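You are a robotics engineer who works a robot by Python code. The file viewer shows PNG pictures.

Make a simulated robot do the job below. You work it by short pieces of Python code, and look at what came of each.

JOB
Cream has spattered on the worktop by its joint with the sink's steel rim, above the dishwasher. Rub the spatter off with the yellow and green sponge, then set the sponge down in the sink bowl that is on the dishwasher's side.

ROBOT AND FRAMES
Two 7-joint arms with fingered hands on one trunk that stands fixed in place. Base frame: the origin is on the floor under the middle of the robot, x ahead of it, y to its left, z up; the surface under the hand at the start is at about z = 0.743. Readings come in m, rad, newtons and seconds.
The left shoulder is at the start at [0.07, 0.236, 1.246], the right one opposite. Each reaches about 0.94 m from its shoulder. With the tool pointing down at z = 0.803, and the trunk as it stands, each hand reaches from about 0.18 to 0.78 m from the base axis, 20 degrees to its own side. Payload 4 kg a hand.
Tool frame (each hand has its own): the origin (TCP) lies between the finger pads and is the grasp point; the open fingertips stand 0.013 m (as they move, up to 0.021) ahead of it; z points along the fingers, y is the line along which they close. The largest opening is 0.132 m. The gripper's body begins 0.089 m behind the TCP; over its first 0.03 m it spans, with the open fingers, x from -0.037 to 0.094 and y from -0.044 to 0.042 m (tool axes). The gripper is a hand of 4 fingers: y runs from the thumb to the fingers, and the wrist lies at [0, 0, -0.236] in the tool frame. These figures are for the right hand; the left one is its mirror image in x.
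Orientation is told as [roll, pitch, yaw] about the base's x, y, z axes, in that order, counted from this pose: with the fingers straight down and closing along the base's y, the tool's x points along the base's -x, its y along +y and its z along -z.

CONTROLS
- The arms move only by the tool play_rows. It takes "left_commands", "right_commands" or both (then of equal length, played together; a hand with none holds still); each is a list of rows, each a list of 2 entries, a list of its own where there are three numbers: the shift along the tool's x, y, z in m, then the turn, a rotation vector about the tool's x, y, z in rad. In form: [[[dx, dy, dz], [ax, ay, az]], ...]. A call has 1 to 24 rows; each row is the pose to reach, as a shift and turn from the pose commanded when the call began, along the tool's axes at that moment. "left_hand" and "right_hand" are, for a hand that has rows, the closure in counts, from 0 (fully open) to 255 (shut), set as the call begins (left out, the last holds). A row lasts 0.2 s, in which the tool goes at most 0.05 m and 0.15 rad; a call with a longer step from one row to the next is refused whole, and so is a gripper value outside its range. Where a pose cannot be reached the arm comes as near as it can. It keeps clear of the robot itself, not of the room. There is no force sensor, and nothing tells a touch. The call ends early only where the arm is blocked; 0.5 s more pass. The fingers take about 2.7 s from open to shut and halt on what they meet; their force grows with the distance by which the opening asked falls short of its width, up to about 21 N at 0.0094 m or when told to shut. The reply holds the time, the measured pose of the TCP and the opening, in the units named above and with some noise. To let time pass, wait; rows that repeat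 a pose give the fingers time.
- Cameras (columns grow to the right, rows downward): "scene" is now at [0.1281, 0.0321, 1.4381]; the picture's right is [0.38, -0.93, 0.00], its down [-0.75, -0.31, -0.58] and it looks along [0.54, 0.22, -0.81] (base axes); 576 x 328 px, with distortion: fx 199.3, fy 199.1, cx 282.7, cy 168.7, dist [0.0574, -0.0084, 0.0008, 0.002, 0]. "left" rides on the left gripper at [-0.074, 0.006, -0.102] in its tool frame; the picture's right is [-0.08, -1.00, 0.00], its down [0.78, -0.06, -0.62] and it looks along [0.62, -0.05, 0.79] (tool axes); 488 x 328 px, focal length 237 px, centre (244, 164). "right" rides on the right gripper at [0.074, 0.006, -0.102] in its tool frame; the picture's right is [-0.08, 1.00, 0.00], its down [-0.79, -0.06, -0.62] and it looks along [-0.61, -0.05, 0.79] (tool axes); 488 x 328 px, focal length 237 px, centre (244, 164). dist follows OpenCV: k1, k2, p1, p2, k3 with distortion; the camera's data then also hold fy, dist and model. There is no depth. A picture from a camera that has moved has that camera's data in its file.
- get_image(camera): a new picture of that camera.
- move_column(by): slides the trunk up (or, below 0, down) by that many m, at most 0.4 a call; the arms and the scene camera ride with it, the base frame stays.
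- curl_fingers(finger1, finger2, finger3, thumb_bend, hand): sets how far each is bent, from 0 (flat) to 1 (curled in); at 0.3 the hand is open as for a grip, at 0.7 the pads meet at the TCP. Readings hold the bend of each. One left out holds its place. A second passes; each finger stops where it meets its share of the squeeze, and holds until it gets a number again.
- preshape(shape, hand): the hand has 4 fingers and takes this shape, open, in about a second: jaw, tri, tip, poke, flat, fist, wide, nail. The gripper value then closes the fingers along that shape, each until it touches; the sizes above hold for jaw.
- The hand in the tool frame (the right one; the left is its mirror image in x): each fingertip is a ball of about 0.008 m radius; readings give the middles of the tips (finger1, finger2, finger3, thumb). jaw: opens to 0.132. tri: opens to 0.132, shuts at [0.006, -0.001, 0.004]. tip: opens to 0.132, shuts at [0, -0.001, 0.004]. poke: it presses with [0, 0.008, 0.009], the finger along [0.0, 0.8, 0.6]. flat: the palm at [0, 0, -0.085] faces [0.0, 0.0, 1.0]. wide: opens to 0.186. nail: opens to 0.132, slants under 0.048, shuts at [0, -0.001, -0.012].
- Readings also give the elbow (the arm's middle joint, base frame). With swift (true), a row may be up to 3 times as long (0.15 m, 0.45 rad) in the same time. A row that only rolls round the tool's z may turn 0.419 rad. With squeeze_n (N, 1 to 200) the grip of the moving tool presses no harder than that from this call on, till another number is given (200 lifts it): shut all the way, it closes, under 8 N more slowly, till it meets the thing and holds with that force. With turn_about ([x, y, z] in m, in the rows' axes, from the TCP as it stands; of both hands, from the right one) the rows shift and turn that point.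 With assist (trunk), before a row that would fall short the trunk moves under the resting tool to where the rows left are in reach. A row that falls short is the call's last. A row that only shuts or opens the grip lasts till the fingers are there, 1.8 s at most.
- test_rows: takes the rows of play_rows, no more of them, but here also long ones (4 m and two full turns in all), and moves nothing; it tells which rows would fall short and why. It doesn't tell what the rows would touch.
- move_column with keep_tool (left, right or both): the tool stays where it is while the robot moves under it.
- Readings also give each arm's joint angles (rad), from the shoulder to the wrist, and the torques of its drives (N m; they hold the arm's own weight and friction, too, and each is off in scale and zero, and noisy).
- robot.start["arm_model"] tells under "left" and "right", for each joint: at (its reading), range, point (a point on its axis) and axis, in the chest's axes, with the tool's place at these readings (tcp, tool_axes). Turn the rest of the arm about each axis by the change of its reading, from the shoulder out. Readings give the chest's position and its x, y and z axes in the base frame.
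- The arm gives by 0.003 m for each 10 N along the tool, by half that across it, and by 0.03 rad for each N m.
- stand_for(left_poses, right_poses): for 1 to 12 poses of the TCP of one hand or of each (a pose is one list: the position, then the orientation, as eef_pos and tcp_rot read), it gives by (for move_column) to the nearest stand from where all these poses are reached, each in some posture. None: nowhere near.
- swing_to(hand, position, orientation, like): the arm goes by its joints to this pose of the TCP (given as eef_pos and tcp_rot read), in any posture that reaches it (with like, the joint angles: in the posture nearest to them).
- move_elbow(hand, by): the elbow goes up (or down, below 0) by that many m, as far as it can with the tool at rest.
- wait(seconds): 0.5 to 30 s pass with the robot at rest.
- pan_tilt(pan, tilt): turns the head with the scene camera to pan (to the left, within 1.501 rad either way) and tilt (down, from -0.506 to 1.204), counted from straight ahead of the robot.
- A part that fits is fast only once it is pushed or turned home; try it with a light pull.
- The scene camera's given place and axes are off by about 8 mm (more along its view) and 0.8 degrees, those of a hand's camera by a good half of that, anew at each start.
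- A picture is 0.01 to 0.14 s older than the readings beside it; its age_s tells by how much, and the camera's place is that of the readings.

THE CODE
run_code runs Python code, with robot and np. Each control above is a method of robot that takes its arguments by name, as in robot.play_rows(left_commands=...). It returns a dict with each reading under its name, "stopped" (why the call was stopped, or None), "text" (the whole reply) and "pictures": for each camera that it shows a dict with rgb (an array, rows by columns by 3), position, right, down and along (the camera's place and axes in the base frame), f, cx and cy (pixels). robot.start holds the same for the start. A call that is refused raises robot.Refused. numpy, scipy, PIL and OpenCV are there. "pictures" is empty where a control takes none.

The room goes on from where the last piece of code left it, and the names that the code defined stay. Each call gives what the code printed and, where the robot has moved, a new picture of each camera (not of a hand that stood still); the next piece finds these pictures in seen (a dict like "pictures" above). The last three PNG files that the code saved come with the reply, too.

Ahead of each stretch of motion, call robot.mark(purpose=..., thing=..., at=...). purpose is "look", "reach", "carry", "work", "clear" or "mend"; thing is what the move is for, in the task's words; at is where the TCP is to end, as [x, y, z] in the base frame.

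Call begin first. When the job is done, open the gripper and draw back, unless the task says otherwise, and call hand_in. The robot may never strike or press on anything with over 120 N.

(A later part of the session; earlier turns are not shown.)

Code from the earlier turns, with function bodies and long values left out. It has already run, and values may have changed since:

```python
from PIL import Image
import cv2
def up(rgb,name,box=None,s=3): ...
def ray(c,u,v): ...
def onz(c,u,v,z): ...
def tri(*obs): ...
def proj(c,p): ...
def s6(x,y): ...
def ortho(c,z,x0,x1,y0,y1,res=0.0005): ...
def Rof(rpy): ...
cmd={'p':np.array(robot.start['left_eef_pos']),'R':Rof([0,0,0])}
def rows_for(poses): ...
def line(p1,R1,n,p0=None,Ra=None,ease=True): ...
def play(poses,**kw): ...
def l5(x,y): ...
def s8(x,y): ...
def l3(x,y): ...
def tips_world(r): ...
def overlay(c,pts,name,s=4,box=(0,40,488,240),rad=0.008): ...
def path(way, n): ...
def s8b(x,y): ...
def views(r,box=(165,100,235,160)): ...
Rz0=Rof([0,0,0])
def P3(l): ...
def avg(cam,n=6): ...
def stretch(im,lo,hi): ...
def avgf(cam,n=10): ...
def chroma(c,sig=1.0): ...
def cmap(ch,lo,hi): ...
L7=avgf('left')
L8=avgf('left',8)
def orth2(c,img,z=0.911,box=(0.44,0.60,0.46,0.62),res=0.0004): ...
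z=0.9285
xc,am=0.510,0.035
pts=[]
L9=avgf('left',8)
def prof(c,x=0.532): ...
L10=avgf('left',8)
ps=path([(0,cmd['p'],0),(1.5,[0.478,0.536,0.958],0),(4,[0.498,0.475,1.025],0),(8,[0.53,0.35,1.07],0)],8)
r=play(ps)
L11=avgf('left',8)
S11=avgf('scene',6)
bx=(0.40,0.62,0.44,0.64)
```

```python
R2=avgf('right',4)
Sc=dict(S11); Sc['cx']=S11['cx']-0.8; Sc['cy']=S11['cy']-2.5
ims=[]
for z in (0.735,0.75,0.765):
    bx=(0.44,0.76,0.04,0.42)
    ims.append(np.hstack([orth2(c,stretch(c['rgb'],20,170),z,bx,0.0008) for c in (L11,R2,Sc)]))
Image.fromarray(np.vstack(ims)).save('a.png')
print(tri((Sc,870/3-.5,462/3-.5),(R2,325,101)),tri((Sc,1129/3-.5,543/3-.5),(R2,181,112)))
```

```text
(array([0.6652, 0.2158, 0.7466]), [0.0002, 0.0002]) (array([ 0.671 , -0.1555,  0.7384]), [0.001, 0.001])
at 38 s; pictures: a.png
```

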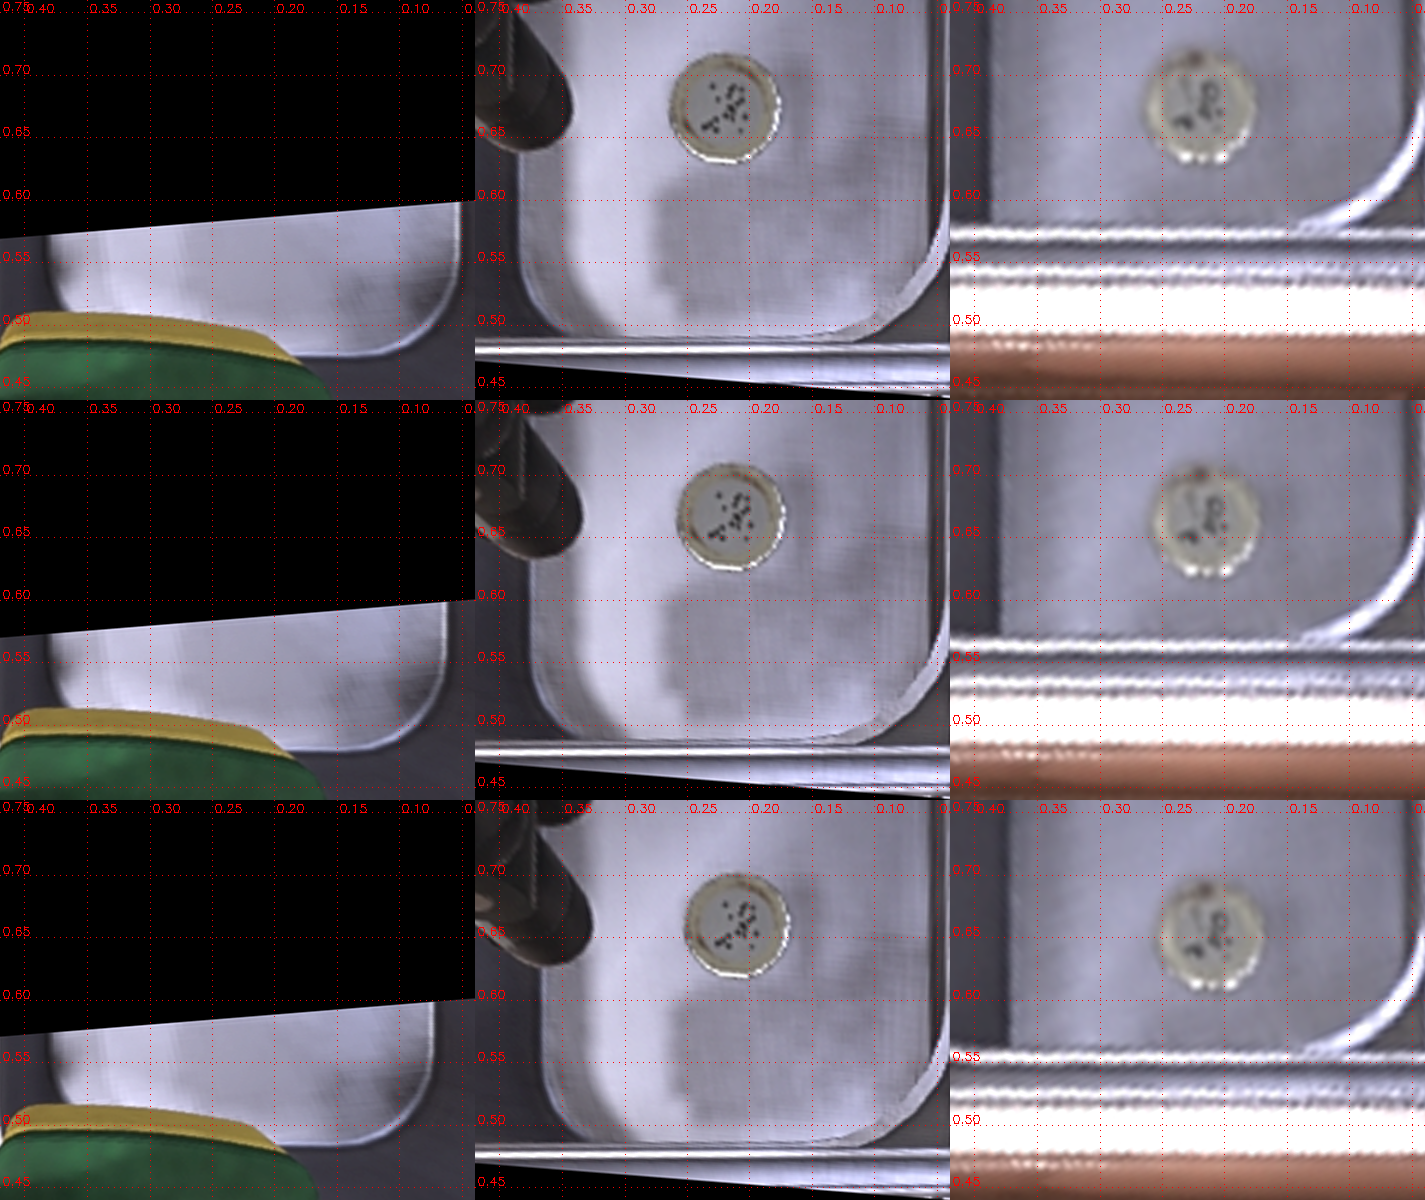

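```python
tg=[0.59,0.292,0.768]
ps=path([(0,cmd['p'],0),(2,[0.562,0.322,1.035],0),(4,[0.586,0.298,0.965],0),(7,[0.59,0.292,0.845],0),(9,[0.59,0.292,0.79],0),(11,tg,0)],11)
t=robot.test_rows(left_commands=rows_for(ps))['text']; print(t)
if t.startswith('every row'):
    robot.mark(purpose="carry",thing="sponge into the sink bowl on the dishwasher's side",at=tg)
    r=play(ps)
    print(r['left_fingertips'],r['left_elbow'])
    L12=avgf('left',3); up((255*(L12['rgb']/255.)**0.7).astype(np.uint8),'a.png',None,3)
    up(avgf('right',2)['rgb'],'b.png',(230,0,488,200),4)
```

```text
every row is in reach
left fingertips at the last pose, as now bent (base frame): [[0.612, 0.318, 0.763], [0.589, 0.318, 0.763], [0.566, 0.319, 0.763], [0.589, 0.258, 0.765]]
t 40.8 stopped None cmd [0.59  0.292 0.768] pos [0.5886, 0.2893, 0.77] rot [0.003, 0.001, 0.002] w 0.0414 tq [22.16, 0.34, -4.75, -4.57, -0.07, 0.08, 0.01]
[[-0.0226, 0.0271, 0.0061], [-0.0001, 0.0269, 0.0066], [0.0229, 0.0284, 0.0058], [0.0012, -0.0328, 0.0042]] [0.4102, 0.1585, 1.2755]
at 41 s; pictures: scene, left, a.png, b.png
```

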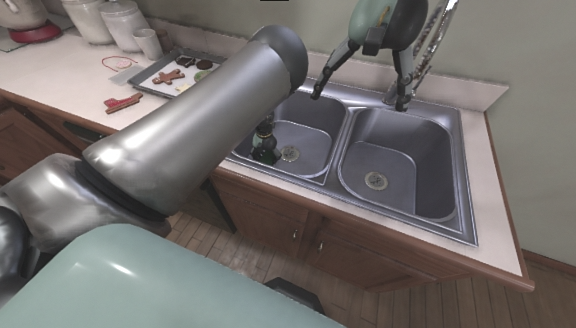

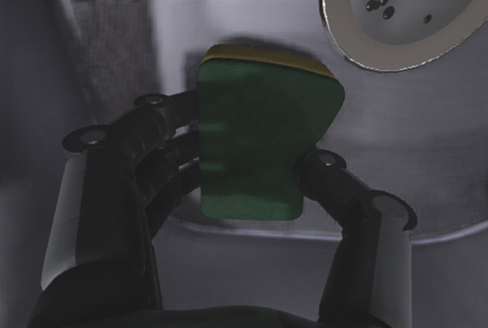

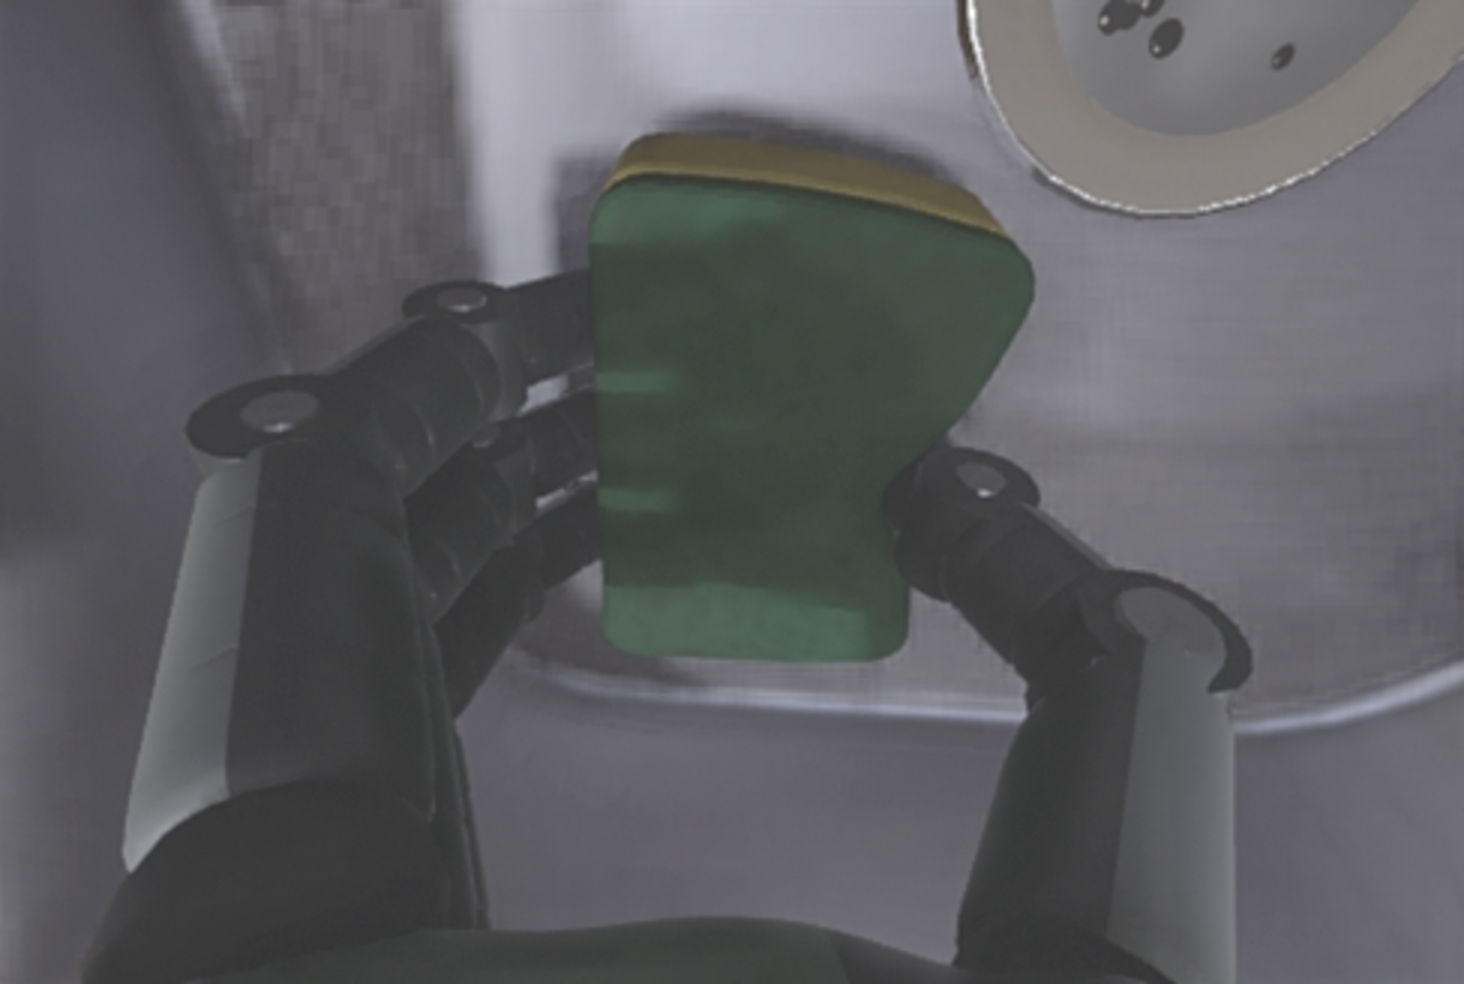

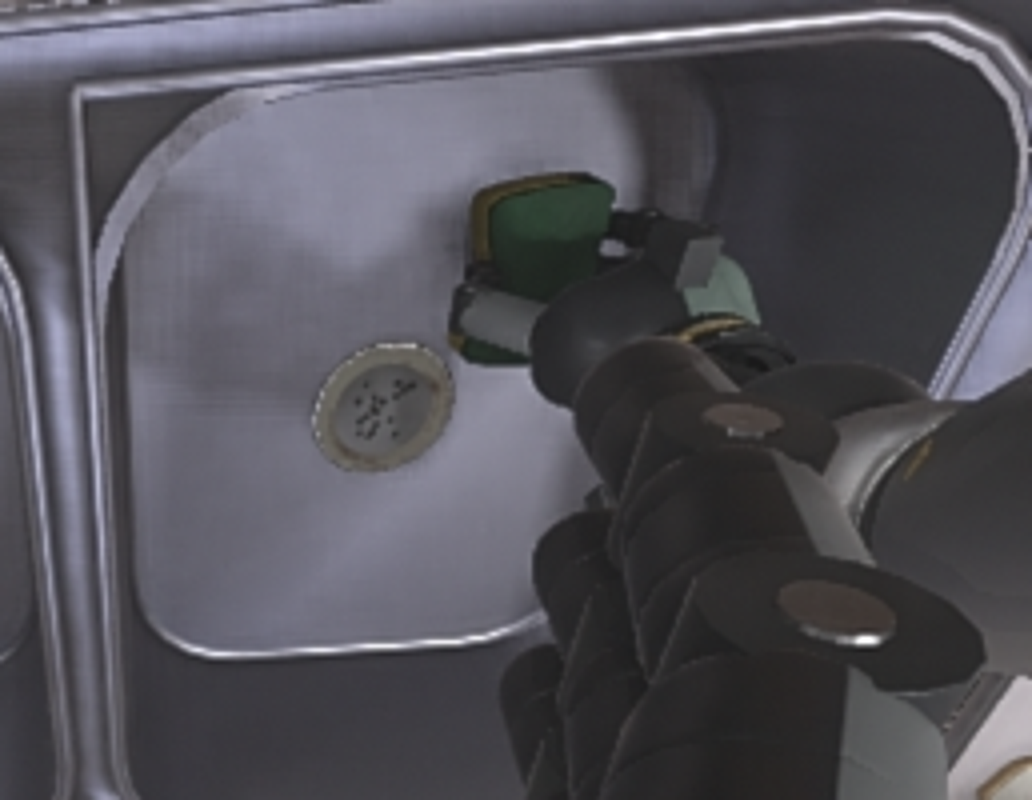

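```python
d=[0.59,0.292,0.765]
end=[0.56,0.35,1.11]
ps=P3([d]*6)+path([(0,d,0),(2,[0.59,0.292,0.81],0),(5,[0.588,0.296,0.935],0),(8,[0.572,0.325,1.055],0),(10,end,0)],10)
t=robot.test_rows(left_commands=rows_for(ps))['text']; print(t)
if t.startswith('every row'):
    robot.mark(purpose="clear",thing="sponge in the sink bowl",at=end)
    r=play(ps,left_hand=0)
    L13=avgf('left',6); up(L13['rgb'],'a.png',None,3)
    S13=avgf('scene',4); up(S13['rgb'],'b.png',(130,40,370,210),5)
    up(avgf('right',2)['rgb'],'c.png',(230,0,488,200),4)
```

```text
every row is in reach
left fingertips at the last pose, as now bent (base frame): [[0.582, 0.376, 1.105], [0.559, 0.376, 1.105], [0.536, 0.377, 1.105], [0.559, 0.316, 1.107]]
t 44.5 stopped None cmd [0.56 0.35 1.11] pos [0.5604, 0.3482, 1.1109] rot [0.001, 0.0, 0.002] w 0.1318 tq [18.27, -0.99, -4.95, -7.69, -0.07, 0.1, 0.05]
at 44 s; pictures: scene, left, a.png, b.png, c.png
```

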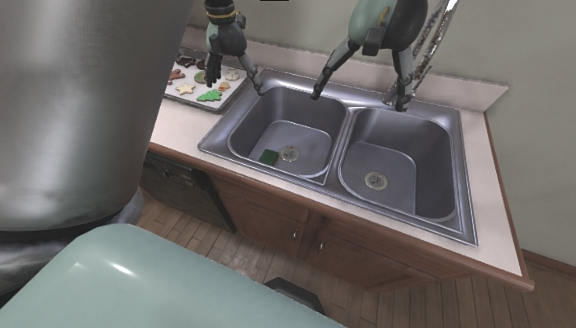

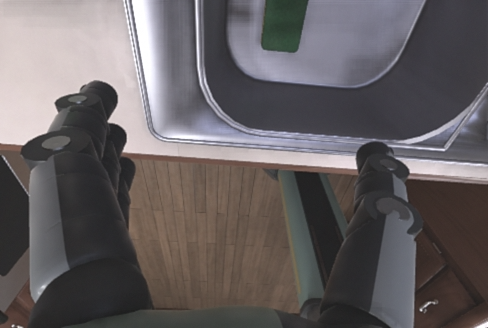

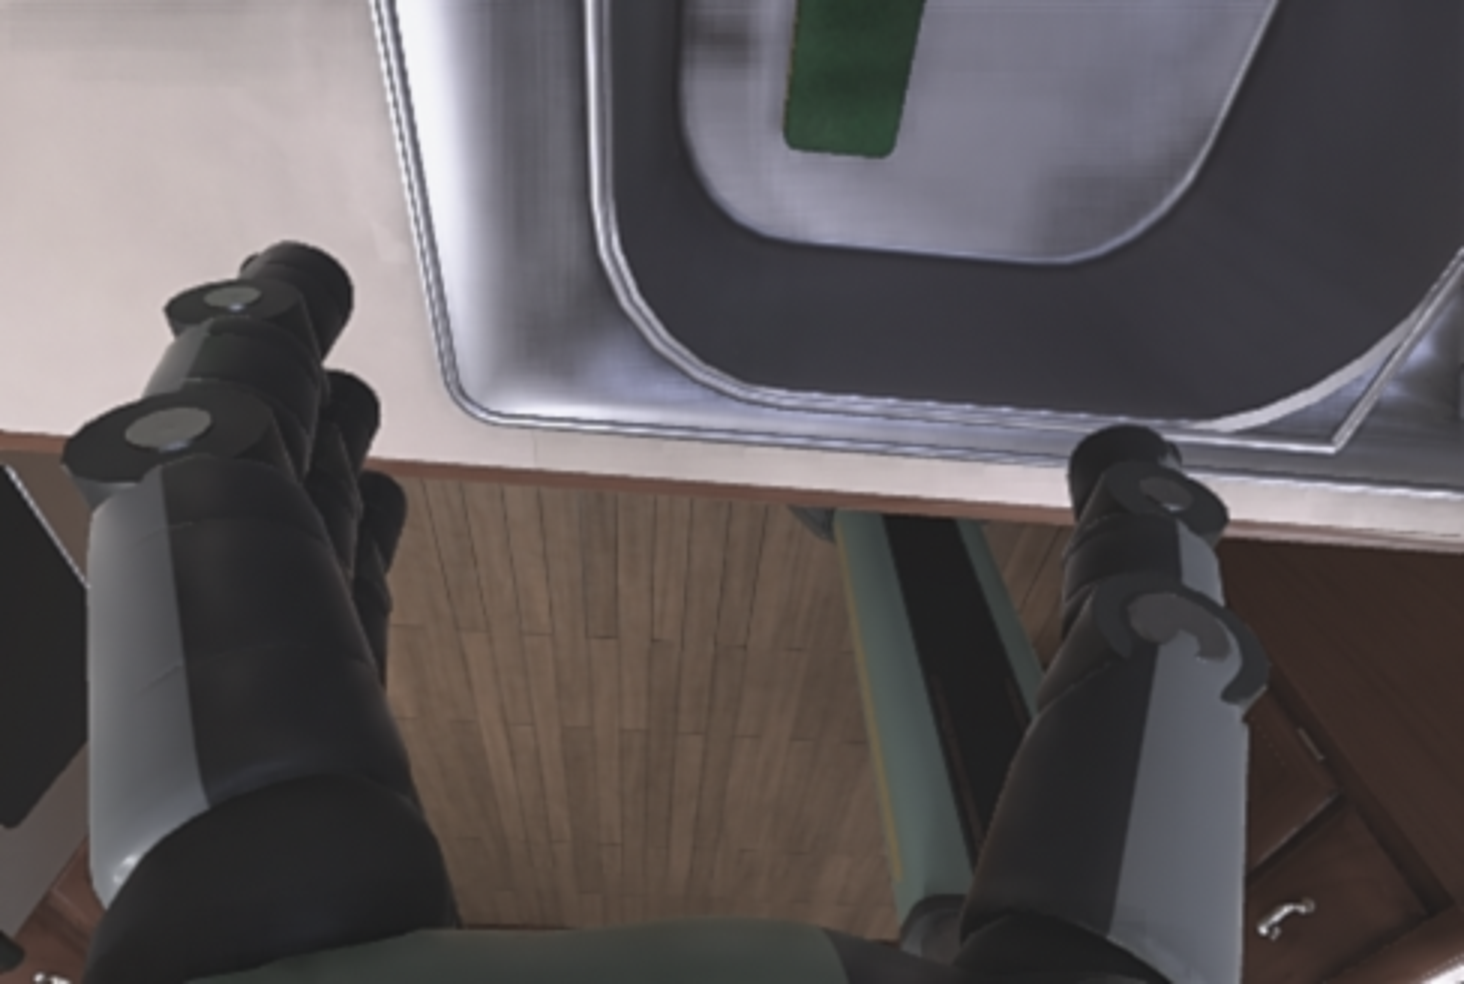

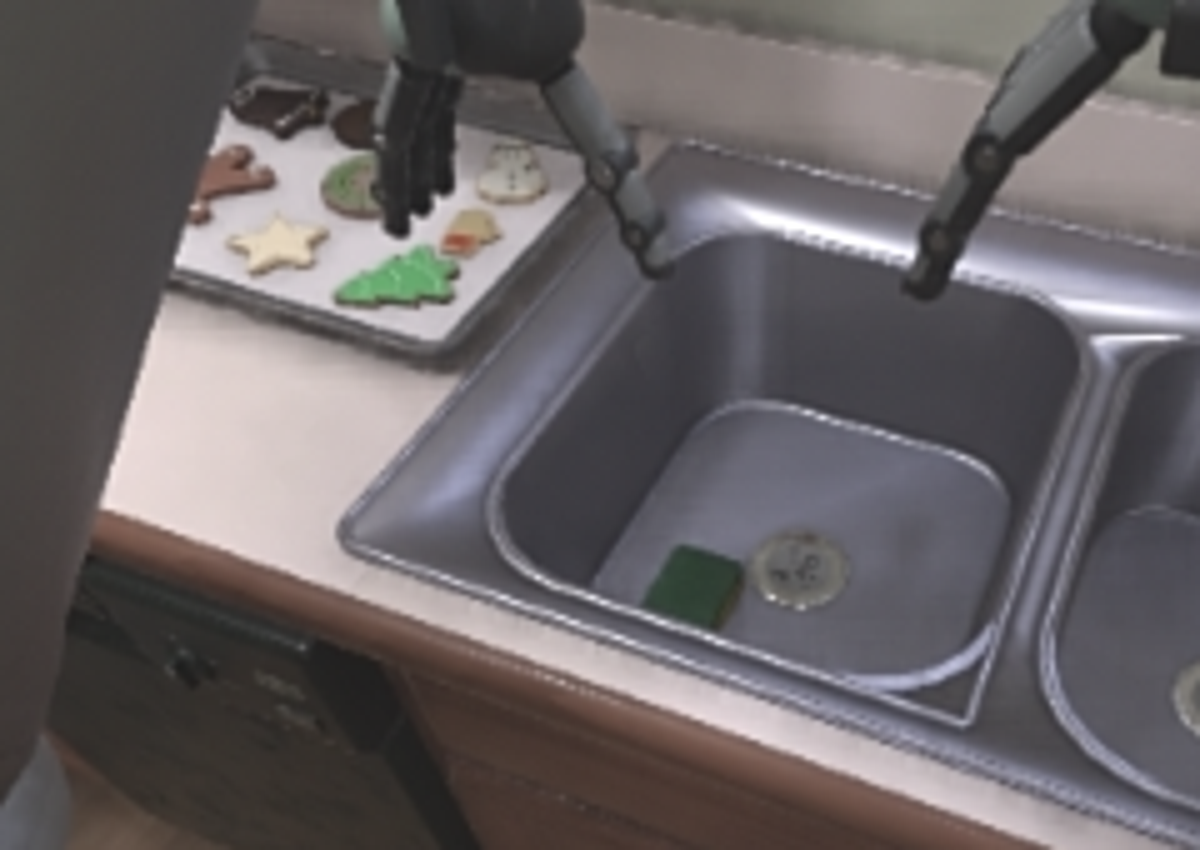

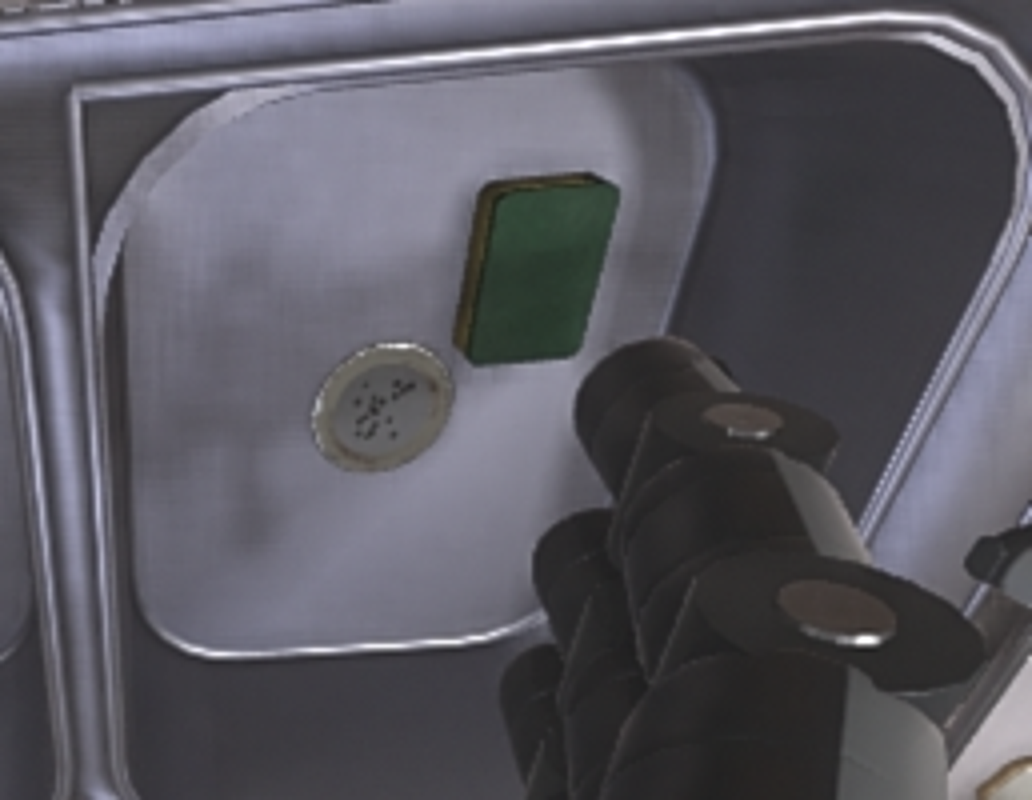

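```python
L13=avgf('left',14)
bx=(0.42,0.61,0.45,0.62)
def loc(c):
    f=c['f32']; g=f.mean(-1); m=(g>150).astype(np.float32)
    b=cv2.GaussianBlur(g*m,(0,0),10)/(cv2.GaussianBlur(m,(0,0),10)+1e-3)
    return np.repeat(stretch(g-b,-8,8)[...,None],3,-1)
Image.fromarray(np.vstack([np.hstack([orth2(c,stretch(c['rgb'],150,235),box=bx),orth2(c,loc(c),box=bx),orth2(c,cmap(chroma(c),.02,.08),box=bx)]) for c in (L13,L11)])).save('a.png')
print(onz(L13,128,79,0.911))
up(stretch(L13['rgb'],150,235),'b.png',(60,20,170,150),8)
```

```text
[0.52134851 0.49222209 0.911     ]
at 44 s; pictures: a.png, b.png
```

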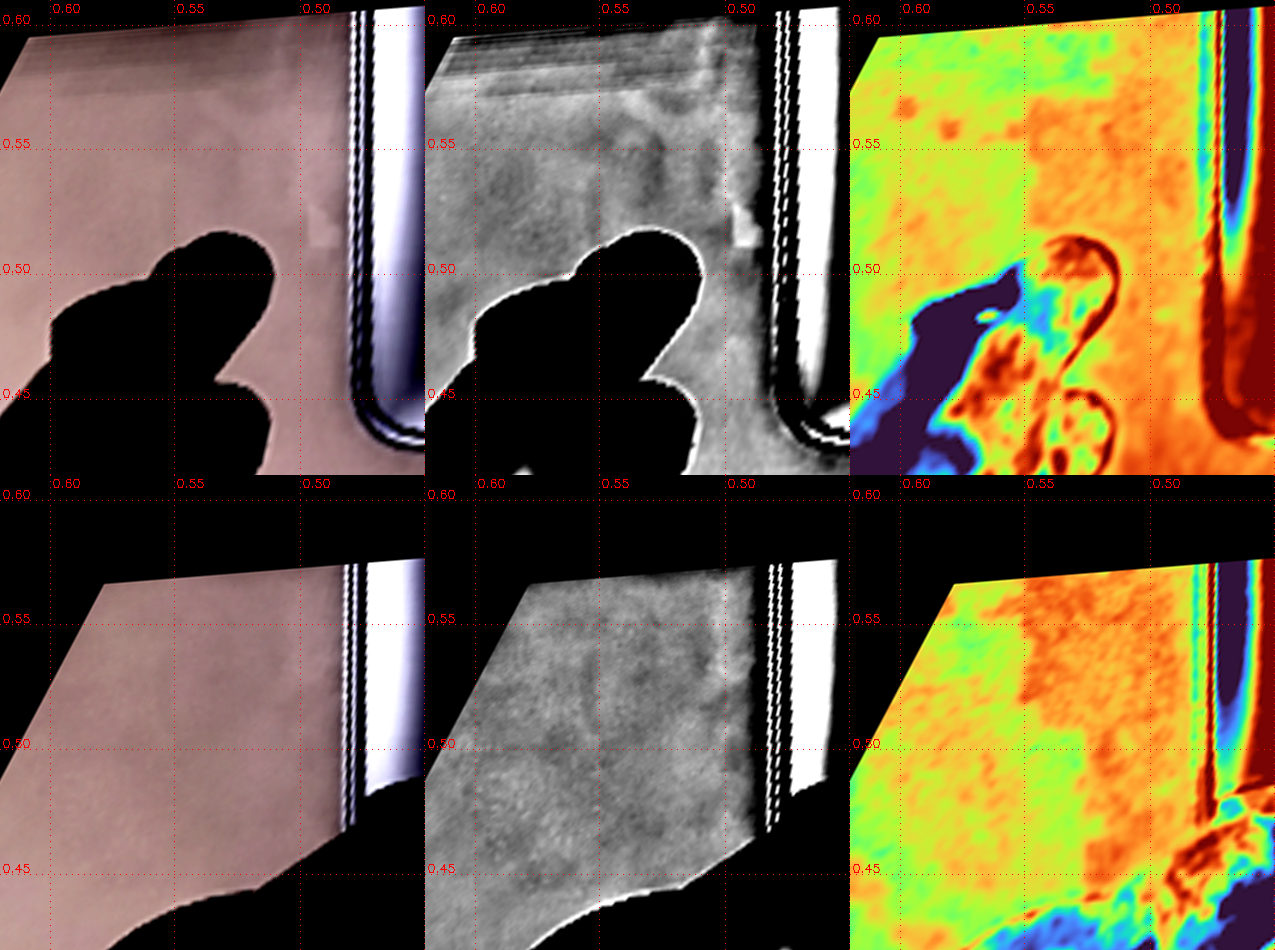

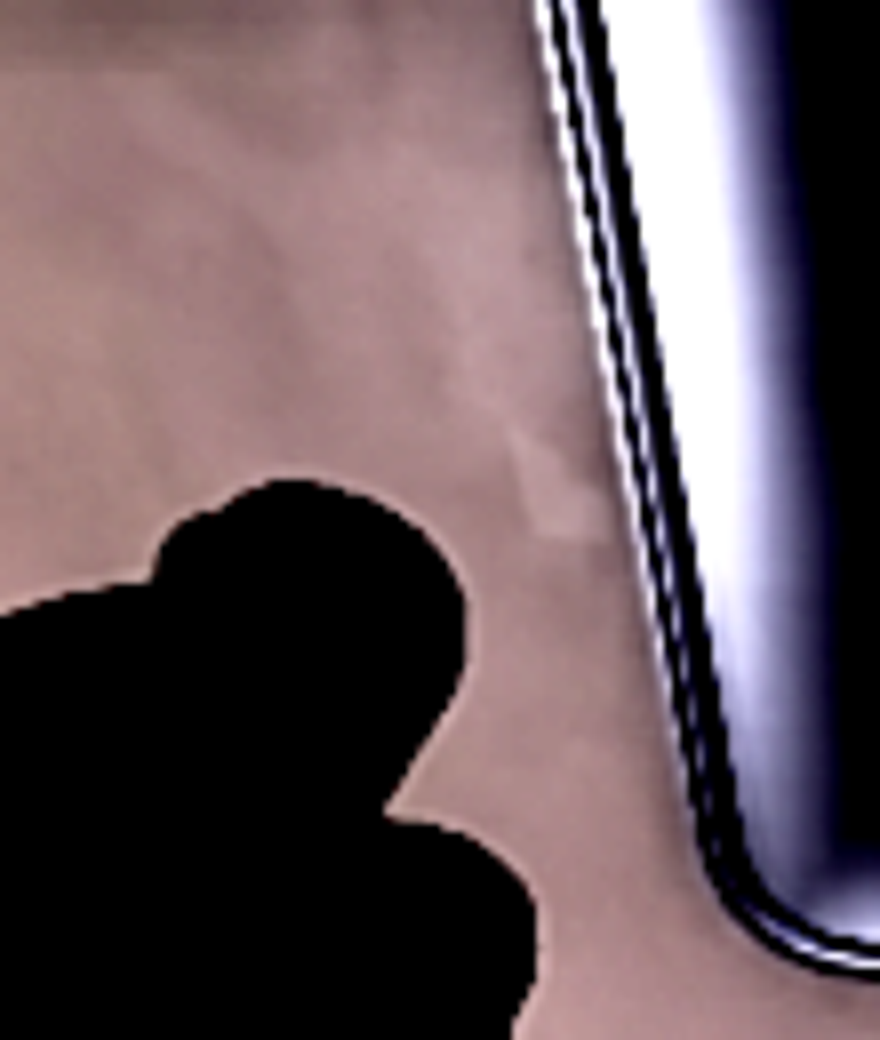

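Request:
hand_in()

```text
Handed in.
```

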